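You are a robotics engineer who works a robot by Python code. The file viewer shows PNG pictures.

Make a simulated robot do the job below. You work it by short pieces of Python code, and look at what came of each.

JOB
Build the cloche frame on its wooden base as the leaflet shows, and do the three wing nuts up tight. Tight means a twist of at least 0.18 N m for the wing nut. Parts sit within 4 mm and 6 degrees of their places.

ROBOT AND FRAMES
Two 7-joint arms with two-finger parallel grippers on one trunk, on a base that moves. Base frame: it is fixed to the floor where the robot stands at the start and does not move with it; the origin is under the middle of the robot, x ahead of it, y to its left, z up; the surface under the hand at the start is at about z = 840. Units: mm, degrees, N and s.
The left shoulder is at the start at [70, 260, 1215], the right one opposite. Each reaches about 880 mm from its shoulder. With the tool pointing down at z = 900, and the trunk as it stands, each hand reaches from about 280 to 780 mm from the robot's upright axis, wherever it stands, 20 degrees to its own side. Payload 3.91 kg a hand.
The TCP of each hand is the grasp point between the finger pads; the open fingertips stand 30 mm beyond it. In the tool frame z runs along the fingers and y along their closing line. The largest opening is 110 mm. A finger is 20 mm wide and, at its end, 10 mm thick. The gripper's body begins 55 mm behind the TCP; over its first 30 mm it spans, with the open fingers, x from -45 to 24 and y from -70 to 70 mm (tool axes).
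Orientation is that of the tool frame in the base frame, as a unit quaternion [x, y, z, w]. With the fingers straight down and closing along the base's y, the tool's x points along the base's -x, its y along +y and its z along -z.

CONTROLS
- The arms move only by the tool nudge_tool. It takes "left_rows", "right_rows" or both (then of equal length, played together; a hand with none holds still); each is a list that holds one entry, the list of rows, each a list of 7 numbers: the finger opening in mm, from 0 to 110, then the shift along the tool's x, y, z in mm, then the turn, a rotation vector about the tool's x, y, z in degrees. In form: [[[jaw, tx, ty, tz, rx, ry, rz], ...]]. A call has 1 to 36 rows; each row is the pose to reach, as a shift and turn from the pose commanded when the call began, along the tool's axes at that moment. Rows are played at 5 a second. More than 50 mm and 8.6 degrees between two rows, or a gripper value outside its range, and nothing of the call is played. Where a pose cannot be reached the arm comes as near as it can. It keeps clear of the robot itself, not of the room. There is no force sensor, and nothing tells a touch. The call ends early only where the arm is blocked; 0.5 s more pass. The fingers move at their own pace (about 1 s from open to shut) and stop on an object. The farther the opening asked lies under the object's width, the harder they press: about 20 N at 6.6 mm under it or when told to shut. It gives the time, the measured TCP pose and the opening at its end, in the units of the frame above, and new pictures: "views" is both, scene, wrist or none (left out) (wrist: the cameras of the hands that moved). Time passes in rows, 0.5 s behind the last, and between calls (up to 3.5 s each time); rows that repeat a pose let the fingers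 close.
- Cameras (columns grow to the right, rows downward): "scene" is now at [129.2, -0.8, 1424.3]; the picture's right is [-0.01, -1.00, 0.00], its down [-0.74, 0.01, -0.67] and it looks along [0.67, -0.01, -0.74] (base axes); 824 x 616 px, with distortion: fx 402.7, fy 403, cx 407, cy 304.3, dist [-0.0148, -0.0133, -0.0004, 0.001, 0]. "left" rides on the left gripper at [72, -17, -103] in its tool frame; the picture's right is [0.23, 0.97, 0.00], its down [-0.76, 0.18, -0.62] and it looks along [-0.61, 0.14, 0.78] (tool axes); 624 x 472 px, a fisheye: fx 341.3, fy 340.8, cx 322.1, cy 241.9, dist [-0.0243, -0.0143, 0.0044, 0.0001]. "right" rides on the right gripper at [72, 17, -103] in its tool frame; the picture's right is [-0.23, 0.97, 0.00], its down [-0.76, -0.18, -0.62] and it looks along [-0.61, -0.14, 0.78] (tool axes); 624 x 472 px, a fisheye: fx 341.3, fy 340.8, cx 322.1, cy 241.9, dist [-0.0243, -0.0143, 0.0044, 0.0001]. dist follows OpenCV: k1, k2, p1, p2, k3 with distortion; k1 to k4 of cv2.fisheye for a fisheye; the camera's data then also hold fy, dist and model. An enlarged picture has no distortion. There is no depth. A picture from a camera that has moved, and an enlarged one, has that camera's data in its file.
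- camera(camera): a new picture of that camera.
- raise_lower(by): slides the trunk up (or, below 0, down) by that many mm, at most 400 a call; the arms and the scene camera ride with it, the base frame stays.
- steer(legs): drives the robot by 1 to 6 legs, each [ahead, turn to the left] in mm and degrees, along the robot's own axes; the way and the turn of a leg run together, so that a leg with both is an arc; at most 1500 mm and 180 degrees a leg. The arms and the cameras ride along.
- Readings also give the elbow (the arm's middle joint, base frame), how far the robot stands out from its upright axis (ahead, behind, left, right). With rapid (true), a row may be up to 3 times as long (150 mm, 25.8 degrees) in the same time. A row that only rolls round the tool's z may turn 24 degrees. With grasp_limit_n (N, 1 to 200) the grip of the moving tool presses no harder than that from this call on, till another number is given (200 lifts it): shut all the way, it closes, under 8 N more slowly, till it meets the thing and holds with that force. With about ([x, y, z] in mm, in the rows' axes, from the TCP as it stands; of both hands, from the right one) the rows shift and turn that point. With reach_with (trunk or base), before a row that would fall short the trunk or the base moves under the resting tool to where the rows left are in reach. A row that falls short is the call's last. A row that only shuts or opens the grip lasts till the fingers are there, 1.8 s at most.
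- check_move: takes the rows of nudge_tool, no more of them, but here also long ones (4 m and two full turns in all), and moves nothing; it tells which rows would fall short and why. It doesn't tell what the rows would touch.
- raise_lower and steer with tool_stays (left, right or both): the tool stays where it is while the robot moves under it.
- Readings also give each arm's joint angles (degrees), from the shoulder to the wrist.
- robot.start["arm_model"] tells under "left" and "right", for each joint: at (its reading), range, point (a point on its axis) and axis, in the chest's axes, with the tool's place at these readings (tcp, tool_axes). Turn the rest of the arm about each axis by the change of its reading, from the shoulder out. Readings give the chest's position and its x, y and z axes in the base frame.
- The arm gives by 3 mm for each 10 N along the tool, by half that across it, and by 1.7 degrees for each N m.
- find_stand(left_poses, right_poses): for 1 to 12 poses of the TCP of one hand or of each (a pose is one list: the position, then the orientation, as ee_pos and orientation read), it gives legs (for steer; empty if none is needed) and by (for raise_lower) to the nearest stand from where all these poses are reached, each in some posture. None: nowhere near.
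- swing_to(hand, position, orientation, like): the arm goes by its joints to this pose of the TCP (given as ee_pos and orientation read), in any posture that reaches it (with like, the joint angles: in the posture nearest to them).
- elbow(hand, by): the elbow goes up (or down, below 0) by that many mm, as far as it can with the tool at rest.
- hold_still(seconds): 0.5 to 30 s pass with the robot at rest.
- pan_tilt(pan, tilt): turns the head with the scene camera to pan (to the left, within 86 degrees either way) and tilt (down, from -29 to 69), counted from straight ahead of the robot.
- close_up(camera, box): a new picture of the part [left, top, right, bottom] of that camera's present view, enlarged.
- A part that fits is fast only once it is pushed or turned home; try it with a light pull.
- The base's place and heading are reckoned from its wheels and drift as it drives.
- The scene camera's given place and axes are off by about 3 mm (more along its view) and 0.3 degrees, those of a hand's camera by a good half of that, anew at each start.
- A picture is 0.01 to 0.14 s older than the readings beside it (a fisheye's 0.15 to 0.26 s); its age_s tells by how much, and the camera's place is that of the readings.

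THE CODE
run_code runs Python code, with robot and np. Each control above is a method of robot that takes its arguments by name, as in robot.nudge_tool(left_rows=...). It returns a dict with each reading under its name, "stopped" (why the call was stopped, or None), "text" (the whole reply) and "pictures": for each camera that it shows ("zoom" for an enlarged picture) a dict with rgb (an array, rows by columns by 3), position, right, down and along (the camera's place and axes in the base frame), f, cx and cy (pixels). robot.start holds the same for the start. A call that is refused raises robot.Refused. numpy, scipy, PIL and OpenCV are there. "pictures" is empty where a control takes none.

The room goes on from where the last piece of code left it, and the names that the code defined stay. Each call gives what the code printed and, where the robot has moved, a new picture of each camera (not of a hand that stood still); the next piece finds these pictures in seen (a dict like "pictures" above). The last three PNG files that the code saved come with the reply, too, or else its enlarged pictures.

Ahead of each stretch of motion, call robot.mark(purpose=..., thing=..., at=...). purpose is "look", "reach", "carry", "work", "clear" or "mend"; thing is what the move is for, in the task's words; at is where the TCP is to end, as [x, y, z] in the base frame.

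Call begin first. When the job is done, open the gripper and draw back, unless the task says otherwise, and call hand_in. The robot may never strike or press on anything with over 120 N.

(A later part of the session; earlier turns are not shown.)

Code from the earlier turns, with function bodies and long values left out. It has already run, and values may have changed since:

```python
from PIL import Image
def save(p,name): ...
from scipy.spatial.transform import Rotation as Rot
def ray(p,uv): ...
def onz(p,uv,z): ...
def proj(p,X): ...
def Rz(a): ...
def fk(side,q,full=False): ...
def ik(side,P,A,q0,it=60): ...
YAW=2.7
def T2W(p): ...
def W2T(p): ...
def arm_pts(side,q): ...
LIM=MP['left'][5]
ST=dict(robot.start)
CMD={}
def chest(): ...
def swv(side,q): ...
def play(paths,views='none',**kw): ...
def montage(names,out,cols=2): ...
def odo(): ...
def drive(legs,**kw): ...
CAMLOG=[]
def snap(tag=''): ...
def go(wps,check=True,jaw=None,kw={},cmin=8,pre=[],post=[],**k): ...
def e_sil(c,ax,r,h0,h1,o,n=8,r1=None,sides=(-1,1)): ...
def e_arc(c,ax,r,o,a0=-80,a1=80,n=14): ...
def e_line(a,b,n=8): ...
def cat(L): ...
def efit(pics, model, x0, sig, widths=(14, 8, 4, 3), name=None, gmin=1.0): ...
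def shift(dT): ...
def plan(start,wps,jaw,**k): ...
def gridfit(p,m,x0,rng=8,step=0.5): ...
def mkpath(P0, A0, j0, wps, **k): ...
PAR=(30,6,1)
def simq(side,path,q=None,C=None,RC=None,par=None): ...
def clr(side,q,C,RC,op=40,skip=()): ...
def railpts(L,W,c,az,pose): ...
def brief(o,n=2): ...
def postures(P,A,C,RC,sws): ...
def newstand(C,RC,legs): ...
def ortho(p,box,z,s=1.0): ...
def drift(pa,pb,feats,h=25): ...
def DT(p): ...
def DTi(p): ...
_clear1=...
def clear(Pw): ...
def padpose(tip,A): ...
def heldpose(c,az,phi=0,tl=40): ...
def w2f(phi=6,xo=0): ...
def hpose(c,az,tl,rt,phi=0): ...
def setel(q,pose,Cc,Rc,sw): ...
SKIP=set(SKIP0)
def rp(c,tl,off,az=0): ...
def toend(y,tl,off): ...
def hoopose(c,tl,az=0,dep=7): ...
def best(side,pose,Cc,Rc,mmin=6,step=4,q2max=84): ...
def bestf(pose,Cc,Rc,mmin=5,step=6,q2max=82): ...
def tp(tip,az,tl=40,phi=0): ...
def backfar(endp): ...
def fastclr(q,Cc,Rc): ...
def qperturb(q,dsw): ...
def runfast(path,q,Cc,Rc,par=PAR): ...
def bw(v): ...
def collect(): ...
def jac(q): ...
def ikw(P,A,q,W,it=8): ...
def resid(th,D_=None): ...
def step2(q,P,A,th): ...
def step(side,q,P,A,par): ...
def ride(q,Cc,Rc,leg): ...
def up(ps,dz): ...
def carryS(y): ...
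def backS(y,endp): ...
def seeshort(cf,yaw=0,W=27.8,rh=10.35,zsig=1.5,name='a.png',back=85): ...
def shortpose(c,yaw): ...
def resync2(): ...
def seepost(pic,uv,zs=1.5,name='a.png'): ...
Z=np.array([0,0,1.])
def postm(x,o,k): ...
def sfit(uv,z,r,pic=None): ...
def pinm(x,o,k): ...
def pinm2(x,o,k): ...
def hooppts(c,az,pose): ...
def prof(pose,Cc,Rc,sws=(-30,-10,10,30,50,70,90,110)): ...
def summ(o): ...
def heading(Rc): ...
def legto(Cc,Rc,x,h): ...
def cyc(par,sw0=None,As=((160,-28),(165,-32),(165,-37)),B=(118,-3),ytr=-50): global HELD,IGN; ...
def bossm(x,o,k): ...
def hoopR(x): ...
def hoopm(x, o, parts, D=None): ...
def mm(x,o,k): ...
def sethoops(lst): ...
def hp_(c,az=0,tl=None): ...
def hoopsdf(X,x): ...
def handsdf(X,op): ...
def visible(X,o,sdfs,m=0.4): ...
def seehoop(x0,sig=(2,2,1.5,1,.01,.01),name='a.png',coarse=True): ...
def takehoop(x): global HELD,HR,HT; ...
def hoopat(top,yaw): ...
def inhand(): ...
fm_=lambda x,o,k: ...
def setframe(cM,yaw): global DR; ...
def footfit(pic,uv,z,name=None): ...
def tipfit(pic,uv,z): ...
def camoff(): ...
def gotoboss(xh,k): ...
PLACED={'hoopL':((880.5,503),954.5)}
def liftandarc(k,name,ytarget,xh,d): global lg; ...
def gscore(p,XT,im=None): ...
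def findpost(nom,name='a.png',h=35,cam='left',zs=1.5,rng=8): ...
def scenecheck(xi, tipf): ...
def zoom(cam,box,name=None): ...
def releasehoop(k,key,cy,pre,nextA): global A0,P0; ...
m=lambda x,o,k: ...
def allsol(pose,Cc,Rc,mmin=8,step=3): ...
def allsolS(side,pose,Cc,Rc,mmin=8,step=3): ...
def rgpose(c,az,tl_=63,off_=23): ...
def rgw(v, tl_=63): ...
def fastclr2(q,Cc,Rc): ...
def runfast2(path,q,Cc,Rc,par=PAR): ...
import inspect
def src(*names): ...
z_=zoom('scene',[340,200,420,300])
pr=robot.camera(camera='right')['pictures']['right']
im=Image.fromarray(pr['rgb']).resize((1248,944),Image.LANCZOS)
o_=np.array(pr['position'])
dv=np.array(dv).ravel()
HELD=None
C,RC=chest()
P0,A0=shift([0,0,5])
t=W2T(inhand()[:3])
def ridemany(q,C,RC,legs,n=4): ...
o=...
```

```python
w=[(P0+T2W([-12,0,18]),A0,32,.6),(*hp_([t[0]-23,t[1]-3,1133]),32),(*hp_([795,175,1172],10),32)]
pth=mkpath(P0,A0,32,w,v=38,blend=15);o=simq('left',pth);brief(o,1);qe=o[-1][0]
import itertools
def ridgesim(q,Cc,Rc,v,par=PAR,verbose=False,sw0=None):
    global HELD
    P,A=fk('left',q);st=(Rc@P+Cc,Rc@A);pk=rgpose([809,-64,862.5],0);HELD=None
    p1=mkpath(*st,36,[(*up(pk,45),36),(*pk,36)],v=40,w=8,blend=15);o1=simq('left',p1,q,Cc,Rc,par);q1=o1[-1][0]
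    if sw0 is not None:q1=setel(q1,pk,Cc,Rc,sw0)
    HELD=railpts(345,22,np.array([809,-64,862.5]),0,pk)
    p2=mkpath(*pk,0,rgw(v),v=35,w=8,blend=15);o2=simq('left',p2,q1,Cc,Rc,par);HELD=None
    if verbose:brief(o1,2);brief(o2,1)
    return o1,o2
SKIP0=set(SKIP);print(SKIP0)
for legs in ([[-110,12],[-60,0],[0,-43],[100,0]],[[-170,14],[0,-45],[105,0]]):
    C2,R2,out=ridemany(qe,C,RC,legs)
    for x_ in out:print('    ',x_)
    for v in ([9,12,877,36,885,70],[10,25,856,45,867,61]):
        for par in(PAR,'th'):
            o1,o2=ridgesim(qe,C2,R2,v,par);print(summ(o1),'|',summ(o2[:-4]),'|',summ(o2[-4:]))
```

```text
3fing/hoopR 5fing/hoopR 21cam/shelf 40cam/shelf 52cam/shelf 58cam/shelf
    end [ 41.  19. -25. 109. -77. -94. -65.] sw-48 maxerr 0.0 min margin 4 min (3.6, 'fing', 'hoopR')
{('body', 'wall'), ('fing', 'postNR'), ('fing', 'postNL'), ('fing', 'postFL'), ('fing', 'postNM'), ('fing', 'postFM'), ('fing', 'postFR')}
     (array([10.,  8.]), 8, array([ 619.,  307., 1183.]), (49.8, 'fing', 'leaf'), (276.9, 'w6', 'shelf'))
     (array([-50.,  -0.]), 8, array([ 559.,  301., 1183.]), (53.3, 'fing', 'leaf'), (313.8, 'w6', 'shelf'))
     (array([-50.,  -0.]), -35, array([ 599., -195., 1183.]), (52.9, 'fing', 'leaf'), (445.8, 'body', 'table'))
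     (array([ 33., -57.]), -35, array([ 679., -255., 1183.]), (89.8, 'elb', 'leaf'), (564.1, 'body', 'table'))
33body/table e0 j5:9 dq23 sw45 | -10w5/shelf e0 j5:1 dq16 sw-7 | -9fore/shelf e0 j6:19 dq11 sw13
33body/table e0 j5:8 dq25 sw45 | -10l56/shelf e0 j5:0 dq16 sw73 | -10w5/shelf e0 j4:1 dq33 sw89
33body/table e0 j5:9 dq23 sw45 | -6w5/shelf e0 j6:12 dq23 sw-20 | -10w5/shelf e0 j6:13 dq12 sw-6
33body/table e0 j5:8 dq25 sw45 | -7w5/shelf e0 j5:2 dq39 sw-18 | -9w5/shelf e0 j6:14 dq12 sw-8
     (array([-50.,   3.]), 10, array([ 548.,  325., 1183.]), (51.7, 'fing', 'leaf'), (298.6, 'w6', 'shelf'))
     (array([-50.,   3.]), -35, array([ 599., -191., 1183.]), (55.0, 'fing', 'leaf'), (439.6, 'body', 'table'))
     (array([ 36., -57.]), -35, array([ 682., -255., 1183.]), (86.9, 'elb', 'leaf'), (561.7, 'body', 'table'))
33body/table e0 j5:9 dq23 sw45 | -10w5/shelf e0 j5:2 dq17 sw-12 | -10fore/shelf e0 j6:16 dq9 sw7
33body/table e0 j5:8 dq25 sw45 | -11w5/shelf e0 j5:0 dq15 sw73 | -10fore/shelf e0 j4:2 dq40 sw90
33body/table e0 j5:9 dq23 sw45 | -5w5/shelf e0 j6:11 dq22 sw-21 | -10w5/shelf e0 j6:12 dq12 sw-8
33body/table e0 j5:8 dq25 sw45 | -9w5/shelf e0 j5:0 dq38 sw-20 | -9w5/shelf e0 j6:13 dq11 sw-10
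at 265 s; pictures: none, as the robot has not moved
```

```python
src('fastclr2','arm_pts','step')
def stand(x,y,h,z=1408):return np.array([x,y,z],float),Rz(h)
for st_,sw0,v in [((23,-54,-35),-26,[10,25,856,45,867,61]),((68,-74,-21),15,[0,31,847,31,879,73]),((49,-51,-29),-25,[9,12,877,36,885,70])]:
    Cc,Rc=stand(*st_)
    for par in(PAR,'th'):
        o1,o2=ridgesim(qe,Cc,Rc,v,par,sw0=sw0);print(st_,summ(o1),'|',summ(o2[:-4]),'|',summ(o2[-4:]));brief(o2,1)
```

```text
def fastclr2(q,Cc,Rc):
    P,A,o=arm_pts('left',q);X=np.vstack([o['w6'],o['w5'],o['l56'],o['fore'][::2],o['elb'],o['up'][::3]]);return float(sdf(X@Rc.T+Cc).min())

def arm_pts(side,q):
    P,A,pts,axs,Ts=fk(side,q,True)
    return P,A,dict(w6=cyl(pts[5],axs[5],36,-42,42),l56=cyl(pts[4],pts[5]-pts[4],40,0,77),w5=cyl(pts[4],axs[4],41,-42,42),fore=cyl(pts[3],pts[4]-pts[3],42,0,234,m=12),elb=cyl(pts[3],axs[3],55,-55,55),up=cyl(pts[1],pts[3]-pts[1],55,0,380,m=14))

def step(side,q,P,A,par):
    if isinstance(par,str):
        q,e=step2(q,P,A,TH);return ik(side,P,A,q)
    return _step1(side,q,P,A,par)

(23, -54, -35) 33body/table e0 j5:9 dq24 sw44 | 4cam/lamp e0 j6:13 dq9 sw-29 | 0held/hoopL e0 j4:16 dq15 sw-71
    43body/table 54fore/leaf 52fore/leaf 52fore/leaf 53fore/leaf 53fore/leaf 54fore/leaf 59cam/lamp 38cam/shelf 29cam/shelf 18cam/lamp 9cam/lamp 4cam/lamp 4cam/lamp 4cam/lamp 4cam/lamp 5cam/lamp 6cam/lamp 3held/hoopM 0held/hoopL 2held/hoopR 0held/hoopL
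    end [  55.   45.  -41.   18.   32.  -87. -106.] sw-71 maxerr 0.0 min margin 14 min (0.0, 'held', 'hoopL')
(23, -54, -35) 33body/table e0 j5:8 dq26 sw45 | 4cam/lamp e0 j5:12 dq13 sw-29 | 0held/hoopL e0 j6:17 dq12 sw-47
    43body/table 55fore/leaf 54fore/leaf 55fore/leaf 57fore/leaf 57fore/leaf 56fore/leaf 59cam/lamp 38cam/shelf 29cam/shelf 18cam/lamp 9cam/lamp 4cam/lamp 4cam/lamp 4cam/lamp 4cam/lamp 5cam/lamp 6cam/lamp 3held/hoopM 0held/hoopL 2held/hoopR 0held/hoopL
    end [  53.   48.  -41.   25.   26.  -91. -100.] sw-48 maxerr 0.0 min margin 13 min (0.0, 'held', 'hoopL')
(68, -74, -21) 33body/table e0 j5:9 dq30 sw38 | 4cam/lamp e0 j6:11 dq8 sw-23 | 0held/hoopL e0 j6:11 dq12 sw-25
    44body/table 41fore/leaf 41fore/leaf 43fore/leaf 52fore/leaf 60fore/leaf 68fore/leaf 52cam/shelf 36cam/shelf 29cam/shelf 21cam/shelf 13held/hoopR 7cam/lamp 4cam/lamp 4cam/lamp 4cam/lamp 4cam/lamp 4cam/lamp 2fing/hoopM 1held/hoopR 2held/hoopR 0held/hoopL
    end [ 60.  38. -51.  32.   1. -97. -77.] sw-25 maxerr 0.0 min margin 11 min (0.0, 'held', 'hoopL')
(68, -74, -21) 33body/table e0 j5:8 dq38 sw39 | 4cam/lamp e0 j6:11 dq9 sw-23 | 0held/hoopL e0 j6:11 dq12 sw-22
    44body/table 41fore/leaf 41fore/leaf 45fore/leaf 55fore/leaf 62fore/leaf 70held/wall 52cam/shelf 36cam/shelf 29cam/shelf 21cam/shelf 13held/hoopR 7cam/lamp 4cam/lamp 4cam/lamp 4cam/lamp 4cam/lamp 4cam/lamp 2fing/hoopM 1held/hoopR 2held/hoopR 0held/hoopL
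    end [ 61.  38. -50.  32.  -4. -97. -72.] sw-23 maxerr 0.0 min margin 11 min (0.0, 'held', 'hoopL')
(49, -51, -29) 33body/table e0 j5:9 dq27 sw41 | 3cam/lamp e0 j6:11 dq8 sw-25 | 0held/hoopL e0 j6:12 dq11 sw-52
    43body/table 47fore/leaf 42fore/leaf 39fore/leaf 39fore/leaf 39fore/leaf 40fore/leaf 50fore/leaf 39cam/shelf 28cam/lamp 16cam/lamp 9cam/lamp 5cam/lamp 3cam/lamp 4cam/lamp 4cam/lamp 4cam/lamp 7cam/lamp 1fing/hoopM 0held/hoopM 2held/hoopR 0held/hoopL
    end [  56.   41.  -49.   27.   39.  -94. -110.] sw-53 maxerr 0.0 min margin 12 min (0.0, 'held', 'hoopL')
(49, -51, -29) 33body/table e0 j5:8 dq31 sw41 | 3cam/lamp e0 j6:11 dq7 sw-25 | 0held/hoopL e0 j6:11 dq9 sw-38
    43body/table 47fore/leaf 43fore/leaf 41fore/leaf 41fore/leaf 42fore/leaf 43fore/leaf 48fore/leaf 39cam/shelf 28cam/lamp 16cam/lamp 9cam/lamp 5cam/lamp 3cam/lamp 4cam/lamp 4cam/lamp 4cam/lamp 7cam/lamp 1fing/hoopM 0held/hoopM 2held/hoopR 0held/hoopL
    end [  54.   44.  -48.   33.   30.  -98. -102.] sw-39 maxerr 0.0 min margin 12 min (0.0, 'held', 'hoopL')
at 265 s; pictures: none, as the robot has not moved
```

```python
C2,R2=stand(30,-57,-34)
pk=rgpose([809,-64,862.5],0)
print('pick',prof(pk,C2,R2,(-70,-50,-30,-10,10,30,50,70)))
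for w_ in rgw([10,25,856,45,867,61]):print(prof(w_[:2],C2,R2,(-70,-50,-30,-10,10,30,50,70)))
o1,o2=ridgesim(qe,C2,R2,[10,25,856,45,867,61])
for x_ in o1:print(x_[0].round(),round(swv('left',x_[0])))
print(LIM.T)
o1,o2=ridgesim(qe,C2,R2,[10,25,856,45,867,61],sw0=-26)
for x_ in o2:print(x_[0].round(),round(swv('left',x_[0])),x_[2])
```

```text
pick  72/j7:20    71/j7:38    65/j5:49    50/j5:54    45/j3:49    57/j3:30    79/j3:13    83/j3: 1   q4=59
100/j7:14    84/j7:32    62/j5:47    45/j5:53    40/j3:50    57/j3:29    99/j3:11   121/j3: 0   q4=69
     --          --      65/j5: 2    80/j6:17        --          --          --      89/j3: 0   q4=94
     --          --      15/j5: 5    52/j5: 7        --          --          --      10/j3: 0   q4=86
     --          --      31/j5: 0   -23/j5: 1        --          --     -40/j5: 0   -35/j3: 3   q4=73
 23/j4:20    23/j6:20    24/j6:15   -16/j6:18   -27/j6:22   -32/j4:17   -35/j4:13        --     q4=35
     --      46/j6:23    45/j6:19     9/j6:21    -1/j4:20        --          --          --     q4=31
[ 42.  23. -31. 109. -74. -93. -61.] -42
[ 47.  30. -44. 108. -71. -89. -51.] -28
[ 59.  38. -68. 105. -63. -83. -37.] -7
[ 68.  41. -90. 103. -50. -79. -32.] 9
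[  74.   41. -105.  100.  -38.  -76.  -31.] 19
[  76.   40. -116.   96.  -29.  -74.  -30.] 27
[  76.   39. -122.   91.  -22.  -72.  -30.] 33
[  74.   38. -126.   85.  -17.  -69.  -29.] 37
[  71.   37. -128.   78.  -13.  -66.  -28.] 41
[  67.   35. -129.   69.  -10.  -62.  -28.] 44
[  63.   32. -129.   63.   -8.  -60.  -28.] 45
[  62.   31. -129.   61.   -6.  -59.  -29.] 45
[[ -66.  -23. -147.    2.  -84. -115. -172.]
 [ 170.  147.  147.  144.   84.  115.  172.]]
[  28.   31.  -61.   60.   34.  -46. -113.] -25 (43.8, 'body', 'table')
[  28.   34.  -60.   66.   35.  -50. -115.] -24 (52.5, 'fore', 'leaf')
[  29.   37.  -60.   73.   38.  -57. -118.] -24 (50.8, 'fore', 'leaf')
[  30.   39.  -60.   78.   42.  -64. -121.] -23 (50.7, 'fore', 'leaf')
[  33.   41.  -62.   82.   48.  -71. -125.] -22 (51.3, 'fore', 'leaf')
[  37.   44.  -66.   86.   54.  -78. -128.] -19 (51.8, 'fore', 'leaf')
[  44.   47.  -74.   88.   60.  -87. -130.] -14 (52.4, 'fore', 'leaf')
[  52.   49.  -83.   91.   63.  -95. -128.] -9 (59.7, 'cam', 'lamp')
[  56.   52.  -85.   92.   62. -100. -126.] -6 (38.8, 'cam', 'shelf')
[  54.   54.  -82.   91.   62. -101. -126.] -7 (29.2, 'cam', 'shelf')
[  52.   56.  -78.   89.   62. -102. -127.] -8 (18.9, 'cam', 'lamp')
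[  50.   57.  -73.   86.   62. -102. -128.] -10 (9.0, 'cam', 'lamp')
[  48.   58.  -68.   83.   62. -102. -130.] -12 (4.2, 'cam', 'lamp')
[  45.   58.  -63.   80.   62. -102. -131.] -14 (4.1, 'cam', 'lamp')
[  42.   59.  -58.   76.   62. -101. -132.] -17 (4.3, 'cam', 'lamp')
[  39.   58.  -52.   71.   62. -100. -134.] -20 (4.6, 'cam', 'lamp')
[  40.   57.  -49.   65.   60. -100. -132.] -23 (5.3, 'cam', 'lamp')
[  43.   55.  -49.   55.   58. -100. -130.] -28 (6.4, 'cam', 'lamp')
[  48.   51.  -47.   43.   54.  -98. -127.] -37 (3.7, 'held', 'hoopM')
[  53.   47.  -44.   27.   46.  -92. -120.] -56 (0.6, 'held', 'hoopL')
[  55.   45.  -42.   21.   39.  -89. -113.] -67 (2.8, 'held', 'hoopR')
[  55.   44.  -42.   20.   37.  -88. -110.] -68 (0.0, 'held', 'hoopL')
at 265 s; pictures: none, as the robot has not moved
```

```python
import time;t0=time.time()
for endp,az in [([800,150,1172],0),([810,120,1160],15),([800,110,1165],25),([790,60,1150],25)]:
    w=[(P0+T2W([-12,0,18]),A0,32,.6),(*hp_([t[0]-23,t[1]-8,1133]),32),(*hp_(endp,az),32)] if False else [(P0+T2W([-12,0,18]),A0,32,.6),(*hp_([853,167,1133]),32),(*hp_(endp,az),32)]
    pth=mkpath(P0,A0,32,w,v=38,blend=15);o=simq('left',pth);print(endp,az,summ(o[3:]),o[-1][0].round());qe_=o[-1][0]
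    for st_,v in [((68,-74,-21),[0,31,847,31,879,73]),((55,-65,-27),[5,20,860,33,882,71])]:
        Cc,Rc=stand(*st_)
        for par in(PAR,'th'):
            o1,o2=ridgesim(qe_,Cc,Rc,v,par);print('   ',st_,summ(o1),'|',summ(o2[:-4]),'|',summ(o2[-4:]),o2[-1][0].round())
print(time.time()-t0)
```

```text
[800, 150, 1172] 0 36cam/shelf e0 j5:9 dq16 sw0 [ 73.  33. -77. 110. -74. -71. -27.]
    (68, -74, -21) 33body/table e0 j5:15 dq17 sw32 | 3cam/lamp e0 j6:11 dq13 sw-22 | -5w5/shelf e0 j6:12 dq12 sw-11 [ 63.  38. -50.  29. -20. -95. -59.]
    (68, -74, -21) 33body/table e0 j5:15 dq17 sw29 | -6w5/shelf e0 j6:11 dq15 sw-21 | -8w5/shelf e0 j6:12 dq11 sw-12 [ 63.  38. -50.  29. -19. -95. -59.]
    (55, -65, -27) 33body/table e0 j5:15 dq17 sw35 | -1w5/shelf e0 j6:11 dq16 sw-22 | -9w5/shelf e0 j6:11 dq11 sw-12 [ 59.  45. -43.  33. -26. -97. -54.]
    (55, -65, -27) 33body/table e0 j5:15 dq17 sw32 | -8w5/shelf e0 j6:11 dq20 sw-21 | -10w5/shelf e0 j6:12 dq9 sw-13 [ 58.  46. -43.  34. -25. -97. -55.]
[810, 120, 1160] 15 35cam/shelf e0 j5:3 dq22 sw-41 [  48.   14.  -38.   98.  -76. -101.  -53.]
    (68, -74, -21) 33body/table e0 j5:10 dq19 sw42 | -10w5/shelf e0 j6:11 dq17 sw-20 | -8w5/shelf e0 j6:13 dq13 sw1 [ 66.  37. -52.  24. -28. -92. -51.]
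    (68, -74, -21) 33body/table e0 j5:9 dq22 sw41 | -10fore/shelf e0 j5:1 dq25 sw-16 | -9fore/shelf e0 j6:15 dq14 sw-3 [ 65.  37. -51.  25. -26. -93. -54.]
    (55, -65, -27) 33body/table e0 j5:10 dq17 sw44 | -10w5/shelf e0 j6:11 dq21 sw-20 | -8w5/shelf e0 j6:12 dq11 sw-3 [ 62.  45. -45.  29. -34. -95. -47.]
    (55, -65, -27) 33body/table e0 j5:9 dq20 sw43 | -10fore/shelf e0 j5:2 dq36 sw-16 | -9fore/shelf e0 j6:14 dq11 sw-5 [ 61.  45. -44.  30. -33. -95. -48.]
[800, 110, 1165] 25 28cam/shelf e0 j6:1 dq30 sw-48 [  47.    7.  -36.   94.  -70. -113.  -56.]
    (68, -74, -21) 33body/table e0 j6:4 dq19 sw45 | -9w5/shelf e0 j6:10 dq19 sw-20 | -10w5/shelf e0 j6:13 dq13 sw3 [ 66.  36. -52.  23. -29. -92. -51.]
    (68, -74, -21) 33body/table e0 j6:3 dq27 sw45 | -10fore/shelf e0 j5:0 dq35 sw-16 | -9fore/shelf e0 j6:15 dq14 sw-3 [ 65.  37. -51.  25. -26. -93. -54.]
    (55, -65, -27) 33body/table e0 j6:3 dq17 sw47 | -9w5/shelf e0 j5:10 dq23 sw-20 | -9w5/shelf e0 j6:12 dq11 sw-1 [ 62.  45. -45.  28. -35. -94. -46.]
    (55, -65, -27) 33body/table e0 j6:3 dq23 sw47 | -10l56/shelf e0 j5:0 dq23 sw80 | -10w5/shelf e0 j4:0 dq33 sw86 [ 72.  38. -61.   8. -44. -80. -36.]
[790, 60, 1150] 25 33cam/shelf e0 j6:0 dq26 sw-44 [  49.    3.  -43.   89.  -66. -114.  -52.]
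    (68, -74, -21) 33body/table e0 j6:2 dq17 sw45 | -8w5/shelf e0 j6:10 dq19 sw-20 | -10w5/shelf e0 j6:13 dq13 sw3 [ 67.  36. -52.  23. -29. -92. -50.]
    (68, -74, -21) 33body/table e0 j6:2 dq25 sw46 | -10fore/shelf e0 j5:0 dq36 sw-16 | -9fore/shelf e0 j6:15 dq14 sw-3 [ 65.  37. -51.  25. -26. -93. -54.]
    (55, -65, -27) 33body/table e0 j6:2 dq16 sw47 | -8w5/shelf e0 j5:8 dq24 sw-20 | -10w5/shelf e0 j6:12 dq11 sw-1 [ 62.  44. -46.  28. -35. -94. -46.]
    (55, -65, -27) 33body/table e0 j6:1 dq22 sw48 | -10l56/shelf e0 j5:0 dq20 sw80 | -10w5/shelf e0 j4:0 dq33 sw86 [ 72.  38. -61.   8. -44. -80. -36.]
11.956482410430908
at 265 s; pictures: none, as the robot has not moved
```

```python
import os;print(os.cpu_count())
pk=rgpose([809,-64,862.5],0)
def evalridge(p,pars=(PAR,),dsw=(-8,8),verbose=False):
    x,y,h,z,sw0=p[:5];v=p[5:];Cc,Rc=stand(x,y,h,z)
    try:ps=postures(*pk,Cc,Rc,[sw0+s for s in dsw])
    except Exception:return -99
    path=mkpath(*pk,0,rgw(v),v=45,w=10,blend=15);sc=1e9
    for (q,sw,E),par in zip(ps,(PAR,'th')):
        q=ik('left',Rc.T@(pk[0]-Cc),Rc.T@pk[1],q)[0];m,mar,q4,ee,dq,qf=runfast2(path,q,Cc,Rc,par)
        if verbose:print('   sw %.0f clear %.0f margin %.0f q4 %.0f err %.1f dq %.0f'%(sw,m,mar,q4,ee,dq),qf.round(),round(swv('left',qf)))
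        sc=min(sc,m-8,1.3*(mar-3),0.8*(q4-12),40-dq,20-10*ee)
    return sc
t0=time.time()
for p in ([68,-74,-21,1408,5,0,31,847,31,879,73],[23,-54,-35,1408,-26,10,25,856,45,867,61],[83,-113,-17,1350,1,21,11,871,32,883,64],[100,-170,-15,1408,-10,0,31,847,31,879,73],[100,-170,-15,1340,-10,0,31,847,31,879,73],[140,-200,-5,1340,-10,0,31,847,31,879,73]):print(p,evalridge(p,verbose=True))
print(time.time()-t0)
```

```text
2
   sw -4 clear 15 margin 11 q4 28 err 0.0 dq 15 [ 60.  35. -53.  28.  22. -94. -95.] -40
   sw 14 clear 8 margin 11 q4 32 err 0.0 dq 14 [ 61.  38. -50.  32.  -2. -97. -74.] -24
[68, -74, -21, 1408, 5, 0, 31, 847, 31, 879, 73] -0.2032933824019727
   sw -35 clear 16 margin 5 q4 17 err 0.0 dq 19 [  56.   44.  -41.   17.   33.  -86. -107.] -79
   sw -18 clear 14 margin 14 q4 26 err 0.0 dq 15 [ 53.  48. -41.  26.  24. -91. -99.] -45
[23, -54, -35, 1408, -26, 10, 25, 856, 45, 867, 61] 2.001324973495463
   sw -7 clear 15 margin 11 q4 39 err 0.0 dq 13 [  64.   40.  -55.   39.   13. -100.  -93.] -29
   sw 9 clear 7 margin 11 q4 40 err 0.0 dq 19 [  65.   41.  -50.   40.  -10. -101.  -73.] -23
[83, -113, -17, 1350, 1, 21, 11, 871, 32, 883, 64] -0.7550237641512583
   sw -18 clear 14 margin 15 q4 15 err 0.0 dq 23 [  63.   31.  -50.   15.   25.  -80. -102.] -80
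   sw -2 clear 13 margin 17 q4 24 err 0.0 dq 17 [ 62.  35. -52.  24.  15. -86. -93.] -40
[100, -170, -15, 1408, -10, 0, 31, 847, 31, 879, 73] 2.449457378089768
   sw -18 clear 14 margin 9 q4 26 err 0.0 dq 19 [  65.   35.  -54.   26.   42.  -90. -122.] -58
   sw -1 clear 13 margin 11 q4 38 err 0.0 dq 15 [  64.   41.  -54.   38.   20.  -96. -101.] -32
[100, -170, -15, 1340, -10, 0, 31, 847, 31, 879, 73] 5.003066607317578
   sw -18 clear 15 margin 10 q4 24 err 0.0 dq 18 [  68.   26.  -57.   24.   38.  -87. -119.] -62
   sw -3 clear 13 margin 13 q4 35 err 0.0 dq 15 [  67.   32.  -58.   35.   18.  -94. -101.] -34
[140, -200, -5, 1340, -10, 0, 31, 847, 31, 879, 73] 4.9993146141296165
1.2267451286315918
at 265 s; pictures: none, as the robot has not moved
```

```python
def evalridge(p,dsw=(-9,9),verbose=False):
    x,y,h,z,sw0=p[:5];v=p[5:];Cc,Rc=stand(x,y,h,z)
    if x>170 or z>1410 or z<1290 or v[1]>36 or v[0]>35 or v[2]>890 or v[4]>890:return -99
    try:ps=postures(*pk,Cc,Rc,[sw0+s for s in dsw])
    except Exception:return -99
    path=mkpath(*pk,0,rgw(v),v=45,w=10,blend=15);sc=1e9
    for (q,sw,E),par in zip(ps,(PAR,'th')):
        q=ik('left',Rc.T@(pk[0]-Cc),Rc.T@pk[1],q)[0];m,mar,q4,ee,dq,qf=runfast2(path,q,Cc,Rc,par)
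        if verbose:print('   sw %.0f clear %.0f margin %.0f q4 %.0f err %.1f dq %.0f'%(sw,m,mar,q4,ee,dq),qf.round(),round(swv('left',qf)))
        sc=min(sc,4*(m-8),1.3*(mar-3),0.8*(q4-12),40-dq,30-10*ee)
    return sc
def search(p0,T,pen,sig,seed=0):
    rng=np.random.default_rng(seed);p=np.array(p0,float);f=evalridge(p)-pen(p);t0=time.time();s=1.
    while time.time()-t0<T:
        c=p+s*np.array(sig)*rng.normal(size=len(p))*(rng.random(len(p))<.5);g=evalridge(c)-pen(c)
        if g>f:p,f=c,g;s=min(1.3,s*1.3)
        else:s=max(.25,s*.97)
    return p,f
sig=[20,25,4,20,6,8,5,12,5,8,5]
pa,fa=search([100,-170,-15,1340,-10,0,31,847,31,879,73],50,lambda p:0.02*max(0,-p[1]-60),sig);print(pa.round(),fa,evalridge(pa,verbose=True))
```

```text
sw -13 clear 14 margin 18 q4 36 err 0.0 dq 16 [  58.   47.  -48.   36.   23.  -92. -103.] -35
   sw 5 clear 15 margin 18 q4 39 err 0.0 dq 21 [ 59.  49. -45.  39.  -3. -94. -81.] -23
[  88. -180.  -20. 1362.   -5.   -3.   13.  825.   28.  867.   56.] 16.543946222823237 18.941555097941407
at 265 s; pictures: none, as the robot has not moved
```

```python
sig2=[20,25,4,0,6,8,5,12,5,8,5]
pb,fb=search([110,-150,-18,1408,-10,0,31,847,31,879,73],50,lambda p:0.02*max(0,-p[1]-60),sig2,1);print(pb.round(),fb,evalridge(pb,verbose=True))
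```

```text
sw -1 clear 14 margin 19 q4 35 err 0.0 dq 21 [  42.   54.  -33.   35.   33.  -91. -108.] -39
   sw 15 clear 15 margin 17 q4 42 err 0.0 dq 21 [ 40.  58. -29.  42.   3. -94. -82.] -24
[  59. -130.  -33. 1408.    7.   16.   19.  872.   24.  880.   62.] 17.364184362552677 18.770052137623683
at 265 s; pictures: none, as the robot has not moved
```

```python
HELD=None
P0,A0=shift([0,0,5])
w=[(P0+T2W([-12,0,18]),A0,32,.6),(*hp_([853,167,1133]),32),(*hp_([803,145,1168],0),32)]
pth=mkpath(*CMD['left'],0,[(P0,A0,0)],v=5)+[(32,P0,A0)]+mkpath(P0,A0,32,w,v=32,blend=15)
for par in(PAR,'th'):o=simq('left',pth[2:],par=par);brief(o,1)
legs=[[-172,28],[0,-70],[152,12]]
C,RC=chest();C2,R2,out=ridemany(o[-1][0],C,RC,legs,6)
for x_ in out:print('    ',x_)
assert min(x[2][0] for x in o[2:])>3 and min(x_[3][0] for x_ in out)>35
robot.mark(purpose='clear',thing='third hoop',at=w[-1][0].round().tolist());play({'left':pth});snap('released R')
```

```text
0fing/hoopR 3fing/hoopR 3fing/hoopR 4fing/hoopR 11fing/hoopR 25cam/shelf 38cam/shelf 46cam/shelf 50cam/shelf
    end [ 73.  33. -77. 108. -71. -72. -29.] sw1 maxerr 0.0 min margin 13 min (0.0, 'fing', 'hoopR')
    0fing/hoopR 3fing/hoopR 3fing/hoopR 4fing/hoopR 11fing/hoopR 25cam/shelf 38cam/shelf 46cam/shelf 50cam/shelf
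    end [ 76.  33. -83. 109. -71. -70. -26.] sw5 maxerr 0.0 min margin 13 min (0.0, 'fing', 'hoopR')
     (array([-50., -18.]), 24, array([ 472.,  419., 1179.]), (45.8, 'fing', 'leaf'), (244.4, 'body', 'shelf'))
     (array([-50., -18.]), -46, array([ 537., -358., 1179.]), (51.2, 'fing', 'leaf'), (436.1, 'body', 'table'))
     (array([  68., -115.]), -34, array([ 708., -330., 1179.]), (99.8, 'elb', 'shelf'), (564.7, 'body', 'table'))
t 267.4 left tipT [ 808.94  145.83 1163.08] err [-2.45 -0.21 -1.08] [-0.08, 0.17, -0.08] open 31.8 q [73.6, 32.5, -78.4, 108.7, -73.6, -71.4, -26.2] sw 2 clr (50.8, 'cam', 'shelf') cz 1409.2 stopped None
cam-cmd [-2.43 -1.65  0.8 ] [ 0.03  0.12 -0.03] cam-meas [ 0.03 -1.44  1.88] [ 0.12 -0.05  0.06]
at 267 s; pictures: scene, left
```

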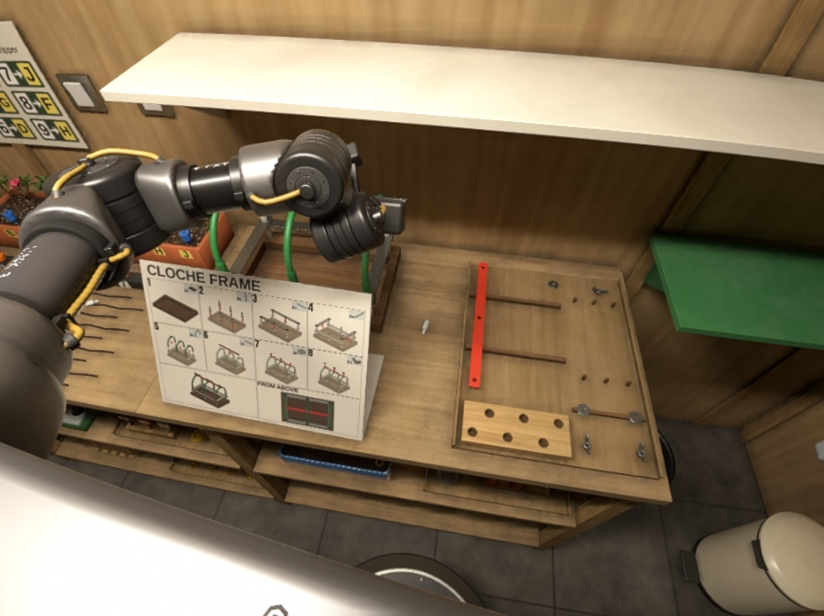

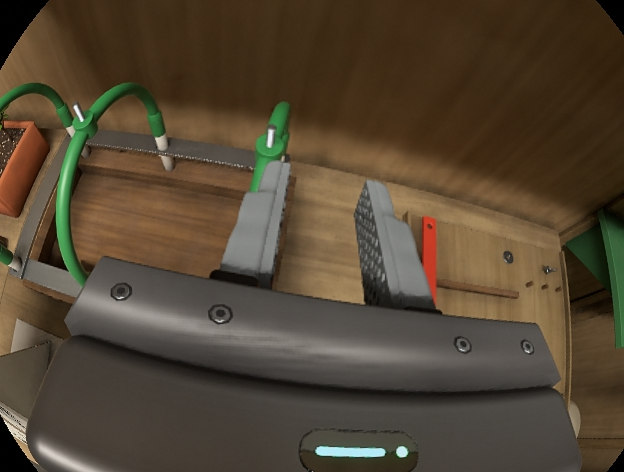

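```python
def bossm(x,o,k):
    c=np.array(x[:3]);return cat([e_arc(c,Z,9.9,o,-180,170,28),e_sil(c,Z,2.95,3,16,o,6),e_arc(c+20*Z,Z,2.1,o,-180,150,10)])
def findboss(nom,name='a.png',zs=.7,rng=8,cam='left',pic=None,mm=26):
    p=pic or CAMLOG[-1][-1];c=T2W(np.array(nom,float));u=proj(p,c+[0,0,8]);h=max(16,mm*p['f']/np.linalg.norm(c-p['position']));z_=zoom(cam,[max(0,u[0]-h),max(0,u[1]-h),u[0]+h,u[1]+h])
    x0=gridfit(z_,bossm,c,rng,.33);x=efit([z_],bossm,x0,[3,3,zs],widths=(6,4,3),name=name);print('boss',W2T(x));return W2T(x)
bR=findboss([876,175,1102],'f0.png');bM=findboss([878,335,1102],'f1.png');montage(['f0.png','f1.png'],'a.png');print(bM-bR)
```

```text
fit n 48 med 0.34 inl 0.75 sd [0.24 0.04 0.31]
boss [ 874.36  176.47 1102.25]
  fit n 47 med 0.38 inl 0.81 sd [0.3  0.38 0.39]
boss [ 876.48  336.2  1102.7 ]
[  2.13 159.73   0.45]
at 267 s; pictures: f0.png, f1.png, a.png
```

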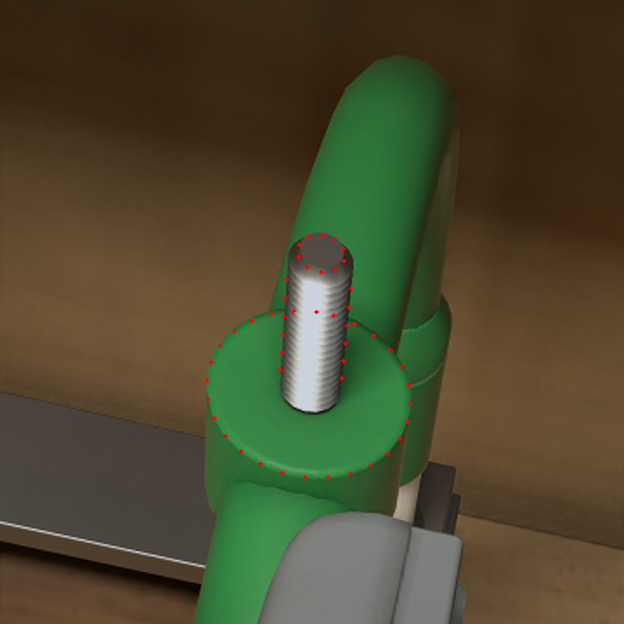

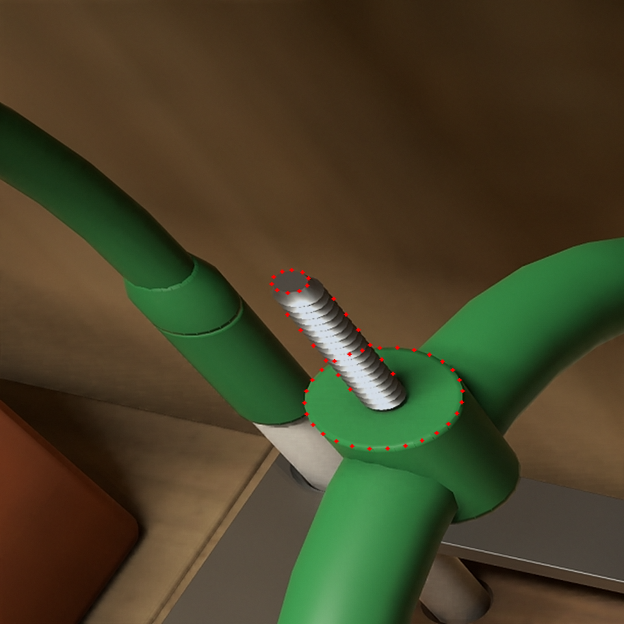

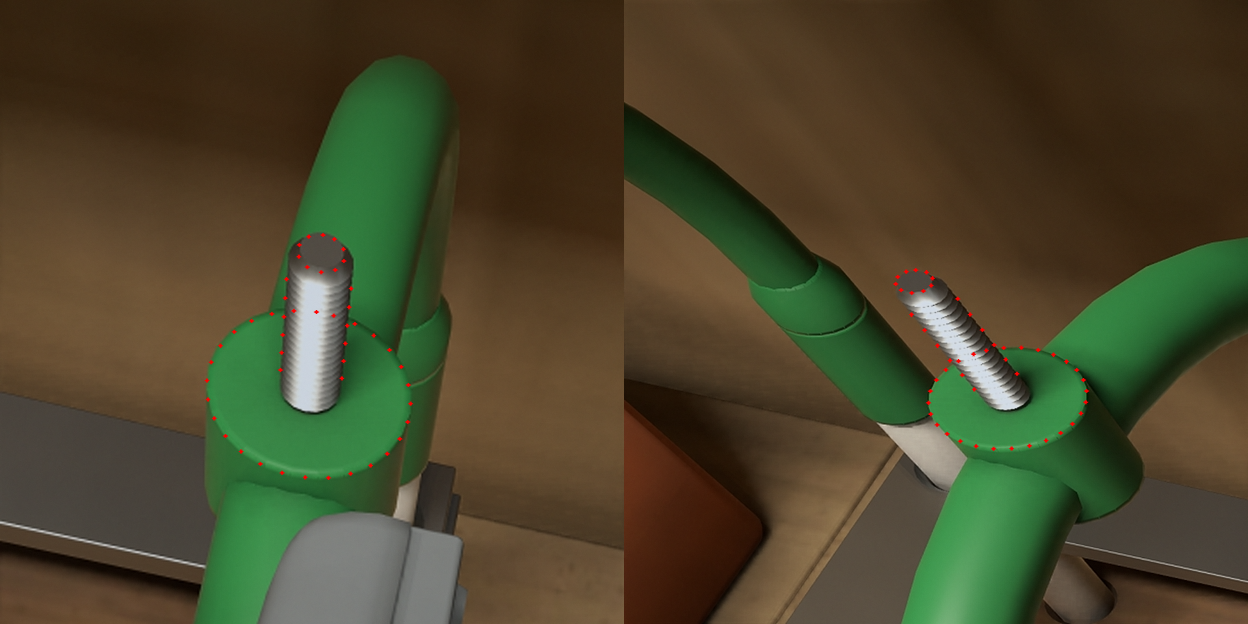

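```python
BR0,BM0=bR.copy(),bM.copy()
robot.mark(purpose='reach',thing='red ridge',at=rgpose([809,-64,862.5],0)[0].round().tolist())
drive([[-172,28],[0,-70],[152,12]]);resync2();snap('at ridge stand');print(chest()[0],heading(chest()[1]))
```

```text
t 274.0 left tipT [ 729.6  -340.43 1163.32] err [-4.54  3.16 -0.88] [0.07, 0.05, 0.29] open 31.8 q [73.5, 32.4, -78.3, 108.4, -73.5, -71.4, -26.4] sw 2 clr (93.0, 'elb', 'shelf') cz 1409.1 stopped None
t 274.0 right tipT [ 100.17 -744.19 1128.4 ] err [-2.16  1.37  1.3 ] [0.05, -0.13, 0.26] open 110.1 q [127.4, 69.3, -136.8, 116.8, -74.4, 6.1, 133.2] sw 30 clr (561.3, 'body', 'table') cz 1409.1 stopped None
None [74.3, -111.3, -33.7] [70.0, -111.5, 1409.1] [[0.8342, -0.5515, 0.0007], [0.5515, 0.8342, 0.0003], [-0.0008, 0.0001, 1.0]]
resync by [-5.01  2.95  0.43]
cam-cmd [-0.46 -0.21  1.32] [-0.04  0.03  0.  ] cam-meas [-0.92 -0.42  2.63] [-0.07  0.07  0.  ]
[  70.  -111.5 1409.1] -33.469186843189064
at 274 s; pictures: scene, right, left
```

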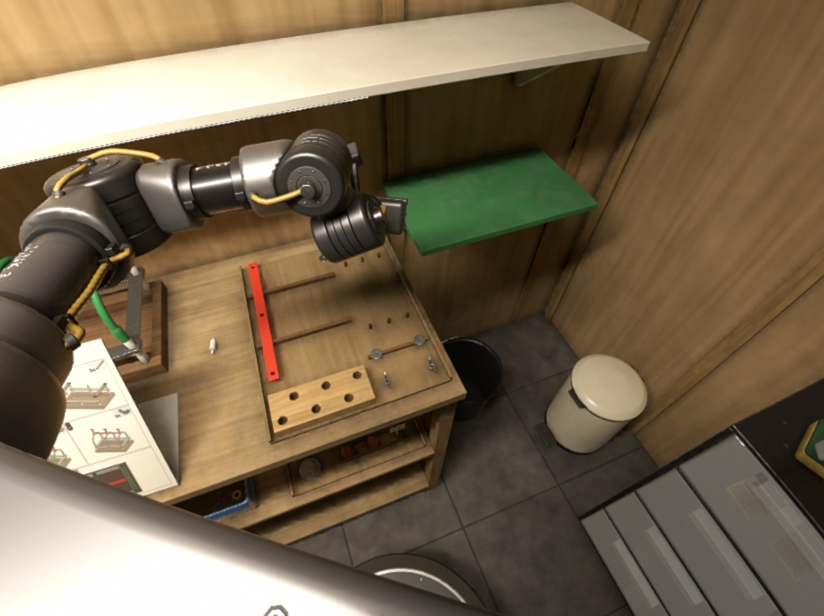

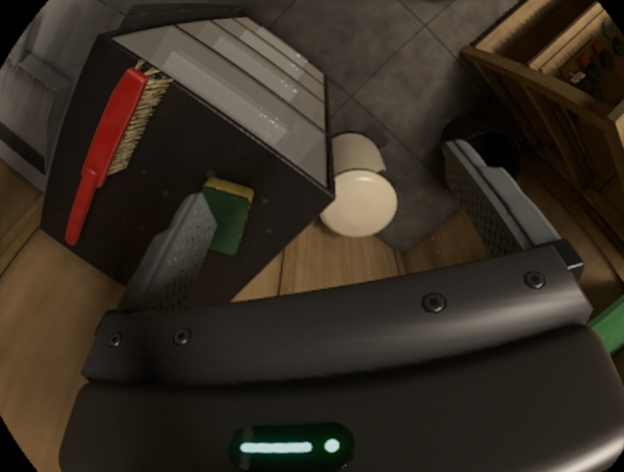

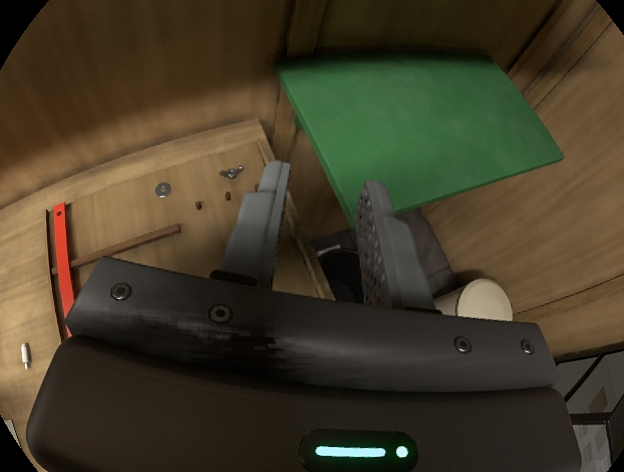

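```python
za=zoom('scene',[195,250,345,390]);zb=zoom('scene',[70,255,190,375]);save(za,'f0.png');save(zb,'f1.png')
def ridgem(x,o,k,W=22,L=345,rh=3.9,span=((-170,-100),(-60,60),(100,170)),holes=(-160,0,160)):
    R=Rz(x[3])@Rot.from_euler('y',x[4],degrees=True).as_matrix();f=lambda a,b,c=0:x[:3]+R@[a,b,c];s_=np.sign((o-x[:3])@R[:,1])
    return cat([e_line(f(a,-s_*W/2),f(b,-s_*W/2),10) for a,b in span]+[e_line(f(a,s_*W/2),f(b,s_*W/2),10) for a,b in span]+[e_arc(f(h,0),R[:,2],rh,o,-180,160,14) for h in holes])
S_=robot.camera(camera='scene')['pictures']['scene']
for u in [(253,266),(262.5,315),(273.5,375)]:print(W2T(onz(S_,u,865)))
```

```text
[977.8 -58.3 865. ]
[811.29 -57.36 865.  ]
[646.05 -54.93 865.  ]
at 274 s; pictures: f0.png, f1.png
```

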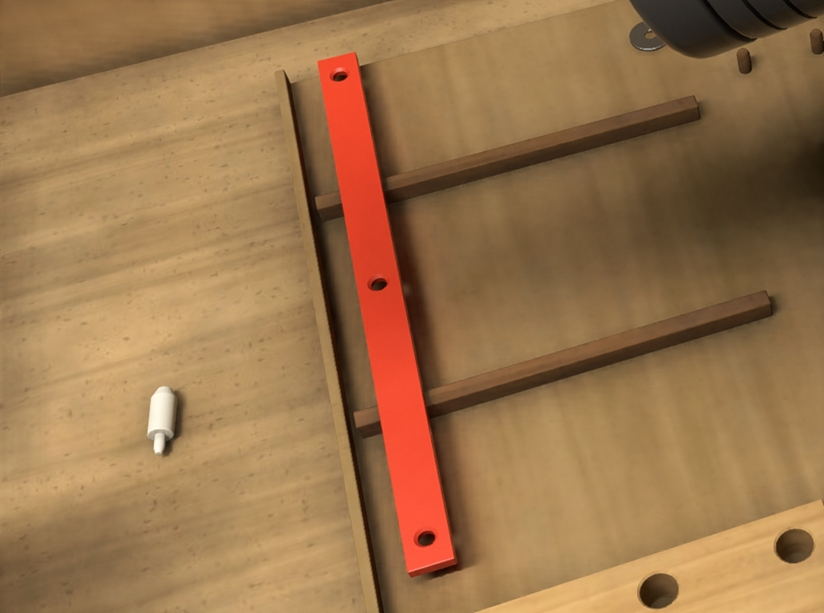

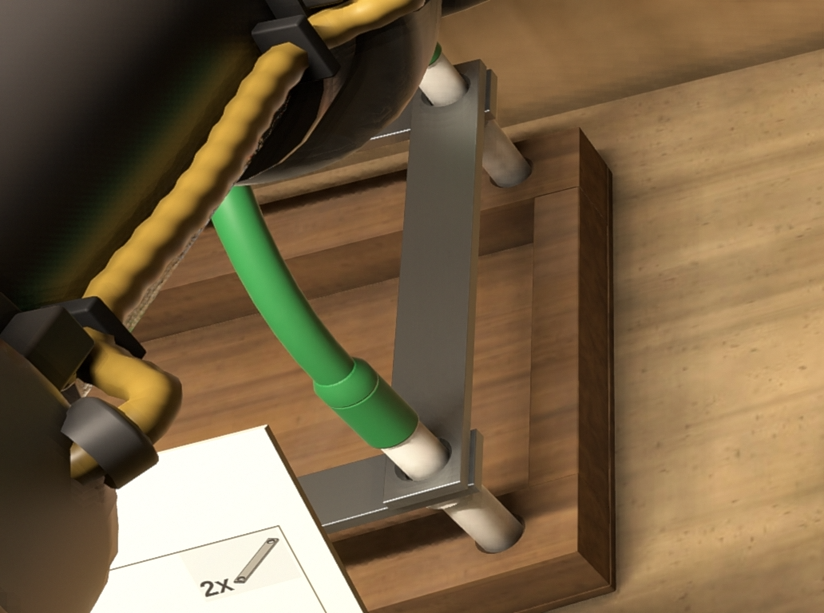

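```python
H=[W2T(onz(za,u,865)) for u in[(339,75),(377.5,283),(426,538)]];print(H,np.linalg.norm(H[0]-H[1]),np.linalg.norm(H[1]-H[2]),np.degrees(np.arctan2(*(H[0]-H[2])[1::-1])))
F=[W2T(onz(zb,u,876)) for u in[(509,170),(498,533)]];print(F,(F[0]+F[1])/2,np.linalg.norm(F[0]-F[1]),np.degrees(np.arctan2(*(F[0]-F[1])[1::-1])))
pl=CAMLOG[-1][-1];u=proj(pl,T2W(H[0]));zc=zoom('left',[u[0]-30,u[1]-30,u[0]+30,u[1]+30]);save(zc,'a.png');print(proj(zc,T2W(H[0])))
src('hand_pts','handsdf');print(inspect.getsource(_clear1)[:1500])
```

```text
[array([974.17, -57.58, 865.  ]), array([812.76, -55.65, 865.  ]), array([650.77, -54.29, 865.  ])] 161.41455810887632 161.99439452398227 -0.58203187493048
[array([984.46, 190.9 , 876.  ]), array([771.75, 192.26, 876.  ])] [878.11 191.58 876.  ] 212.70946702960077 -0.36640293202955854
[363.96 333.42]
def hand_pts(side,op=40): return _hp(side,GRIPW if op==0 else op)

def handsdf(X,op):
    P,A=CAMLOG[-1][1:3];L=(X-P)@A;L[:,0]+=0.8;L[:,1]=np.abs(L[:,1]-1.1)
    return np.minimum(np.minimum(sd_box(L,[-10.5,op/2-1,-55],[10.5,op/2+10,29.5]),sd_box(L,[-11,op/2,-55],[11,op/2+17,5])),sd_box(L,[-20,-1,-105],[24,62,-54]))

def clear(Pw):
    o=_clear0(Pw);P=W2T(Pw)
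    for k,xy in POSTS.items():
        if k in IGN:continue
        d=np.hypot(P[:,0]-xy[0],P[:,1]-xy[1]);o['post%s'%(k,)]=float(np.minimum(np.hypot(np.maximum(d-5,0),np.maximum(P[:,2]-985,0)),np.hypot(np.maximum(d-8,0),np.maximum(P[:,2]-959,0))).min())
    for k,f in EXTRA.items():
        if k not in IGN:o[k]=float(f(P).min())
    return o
at 274 s; pictures: a.png
```

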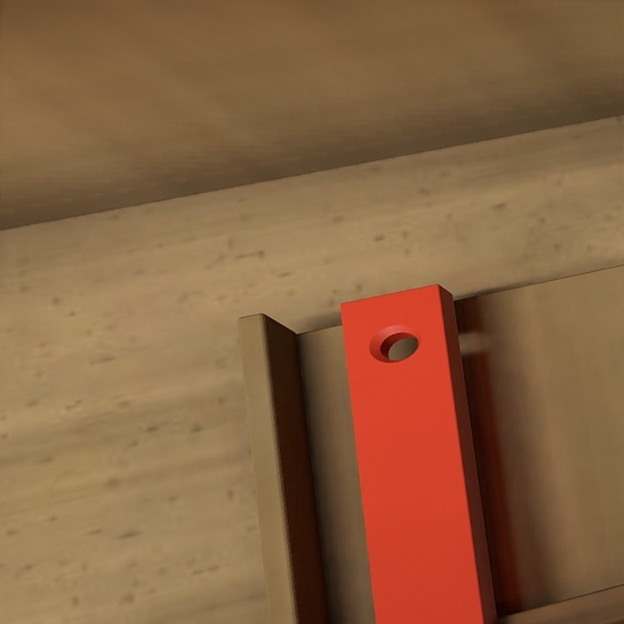

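```python
setframe([876,345],-0.6)
RC0=np.array([809,-60,862.5]);RE=np.array([876,345])
def rgw(v,tl_=63):
    return [(*rgpose([809,-60,900],0,tl_),0),(*rgpose([820,v[0],1110],v[1],tl_),0),(*rgpose([v[2],150,1133],v[3],tl_),0),(*rgpose([v[4],270,1133],v[5],tl_),0),(*rgpose([*RE,1130],89.4,tl_),0),(*rgpose([*RE,1105],89.4,tl_),0)]
pk=rgpose(RC0,-0.6);C,RC=chest();h_=heading(RC)
pc,fc=search([C[0],C[1],h_,C[2],7,16,19,872,24,880,62],40,lambda p:0,[0,0,0,0,6,8,5,12,5,8,5],2);print(pc.round(),fc,evalridge(pc,verbose=True))
for s in(-25,-15,-5,5,15,25):print(s,evalridge([*pc[:4],s,*pc[5:]],dsw=(0,0),verbose=True))
```

```text
sw -22 clear 15 margin 15 q4 36 err 0.0 dq 22 [  41.   52.  -36.   36.   56.  -93. -128.] -47
   sw -4 clear 14 margin 14 q4 44 err 0.0 dq 18 [  38.   55.  -35.   44.   44.  -97. -116.] -35
[  70. -112.  -33. 1409.  -13.   15.   13.  858.   36.  888.   40.] 14.948038055423629 14.948038055423629
   sw -26 clear 15 margin 9 q4 36 err 0.0 dq 23 [  42.   51.  -36.   36.   56.  -92. -128.] -48
   sw -26 clear 16 margin 5 q4 38 err 0.0 dq 24 [  41.   52.  -36.   38.   54.  -94. -125.] -44
-25 2.78643228036661
   sw -15 clear 15 margin 16 q4 37 err 0.0 dq 21 [  41.   52.  -36.   37.   54.  -94. -126.] -45
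   sw -15 clear 15 margin 16 q4 40 err 0.0 dq 21 [  39.   54.  -36.   40.   50.  -96. -121.] -39
-15 16.782986641080658
   sw -4 clear 14 margin 15 q4 40 err 0.0 dq 17 [  40.   54.  -36.   40.   50.  -95. -122.] -40
   sw -4 clear 14 margin 14 q4 44 err 0.0 dq 18 [  38.   55.  -35.   44.   44.  -97. -116.] -35
-5 14.948038055423629
   sw 5 clear 14 margin 14 q4 46 err 0.0 dq 15 [  36.   56.  -34.   46.   37.  -98. -110.] -31
   sw 5 clear 14 margin 13 q4 49 err 0.0 dq 16 [  35.   57.  -31.   49.   30.  -99. -103.] -28
5 13.32734981869404
   sw 14 clear 14 margin 13 q4 50 err 0.0 dq 21 [ 34.  58. -29.  50.  24. -99. -98.] -27
   sw 14 clear 15 margin 13 q4 52 err 0.0 dq 24 [  33.   59.  -27.   52.   15. -100.  -90.] -25
15 12.883898581725559
   sw 26 clear 15 margin 13 q4 52 err 0.0 dq 29 [  32.   59.  -24.   52.    6. -100.  -83.] -24
   sw 26 clear 9 margin 13 q4 52 err 0.0 dq 32 [  33.   59.  -21.   52.   -6. -100.  -74.] -22
25 4.995247799810095
at 274 s; pictures: none, as the robot has not moved
```

```python
for name,w in [('direct',[(*up(pk,40),36),(*up(pk,35),36,.15)]),('late turn',[(*rgpose([800,-150,1000],-22),36),(*up(pk,40),36),(*up(pk,35),36,.15)]),('down first',[(*rgpose([770,-230,950],-15),36),(*up(pk,40),36),(*up(pk,35),36,.15)])]:
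    pth=plan(CMD['left'],w,32,v=40,w=8,blend=15)
    for par in(PAR,'th'):o=simq('left',pth,par=par);print(name,len(pth),summ(o),o[-1][0].round())
print(prof(pk,C,RC,(-50,-30,-10,10,30,50)))
```

```text
direct 13 68body/table e0 j3:6 dq13 sw49 [  68.   41. -138.   82.    2.  -69.  -32.]
direct 13 68body/table e0 j3:9 dq13 sw47 [  67.   42. -137.   82.    4.  -69.  -35.]
late turn 13 46fore/leaf e0 j3:12 dq22 sw32 [  58.   46. -122.   81.   21.  -67.  -60.]
late turn 13 49fore/leaf e0 j5:15 dq22 sw34 [  59.   46. -124.   81.   19.  -67.  -57.]
down first 14 68body/table e0 j3:11 dq17 sw45 [  66.   42. -135.   82.    7.  -69.  -39.]
down first 14 68body/table e0 j3:13 dq17 sw43 [  65.   43. -134.   81.    9.  -69.  -41.]
 68/j7:30    60/j5:44    41/j5:44    30/j5:49    37/j3:29    73/j3:10   q4=72
at 274 s; pictures: none, as the robot has not moved
```

```python
w=[(*rgpose([800,-150,1000],-18),36),(*up(pk,42),36),(*up(pk,35),36,.2)]
go(w,v=40,w=8,blend=15,jaw=36)
q=np.array(ST['left_joint angles']);C,RC=chest();print(swv('left',q),ST['left_elbow'])
for qq,sw,E in postures(*CMD['left'],C,RC,[40,30,20,10,0,-10,-20]):print(round(sw),E.round(),qq.round(),clr('left',qq,C,RC,36))
snap('over ridge')
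```

```text
13 rows; sim end [  60.   45. -126.   81.   17.  -68.  -54.] sw36 min (53.8, 'fore', 'leaf') every row is in reach
t 276.8 left tipT [842.29 -60.41 898.35] err [ 1.41 -0.03 -2.03] [-0.02, 0.07, -0.1] open 35.8 q [57.1, 46.0, -121.3, 80.1, 21.2, -66.1, -60.5] sw 32 clr (45.9, 'fore', 'leaf') cz 1409.0 stopped None
31.953672467681724 [601.6, 155.7, 1243.5]
40 [ 614.  136. 1261.] [  63.   44. -130.   81.   13.  -68.  -48.] (62.6, 'fore', 'leaf')
30 [ 599.  158. 1239.] [  56.   47. -119.   81.   23.  -66.  -64.] (41.6, 'fore', 'leaf')
20 [ 580.  174. 1216.] [  48.   48. -107.   80.   31.  -64.  -78.] (32.8, 'fore', 'leaf')
10 [ 560.  185. 1193.] [ 40.  48. -94.  79.  36. -61. -90.] (31.6, 'fore', 'leaf')
0 [ 537.  192. 1168.] [  31.   46.  -80.   79.   39.  -57. -102.] (35.2, 'fore', 'leaf')
-10 [ 513.  193. 1146.] [  24.   43.  -67.   78.   41.  -53. -112.] (41.5, 'fore', 'leaf')
-19 [ 493.  191. 1127.] [  19.   41.  -57.   78.   41.  -49. -120.] (48.8, 'fore', 'leaf')
cam-cmd [ 0.83 -0.03 -2.  ] [-0.   -0.02 -0.09] cam-meas [-0.58  0.    0.03] [ 0.02 -0.09  0.  ]
at 277 s; pictures: scene, left
```

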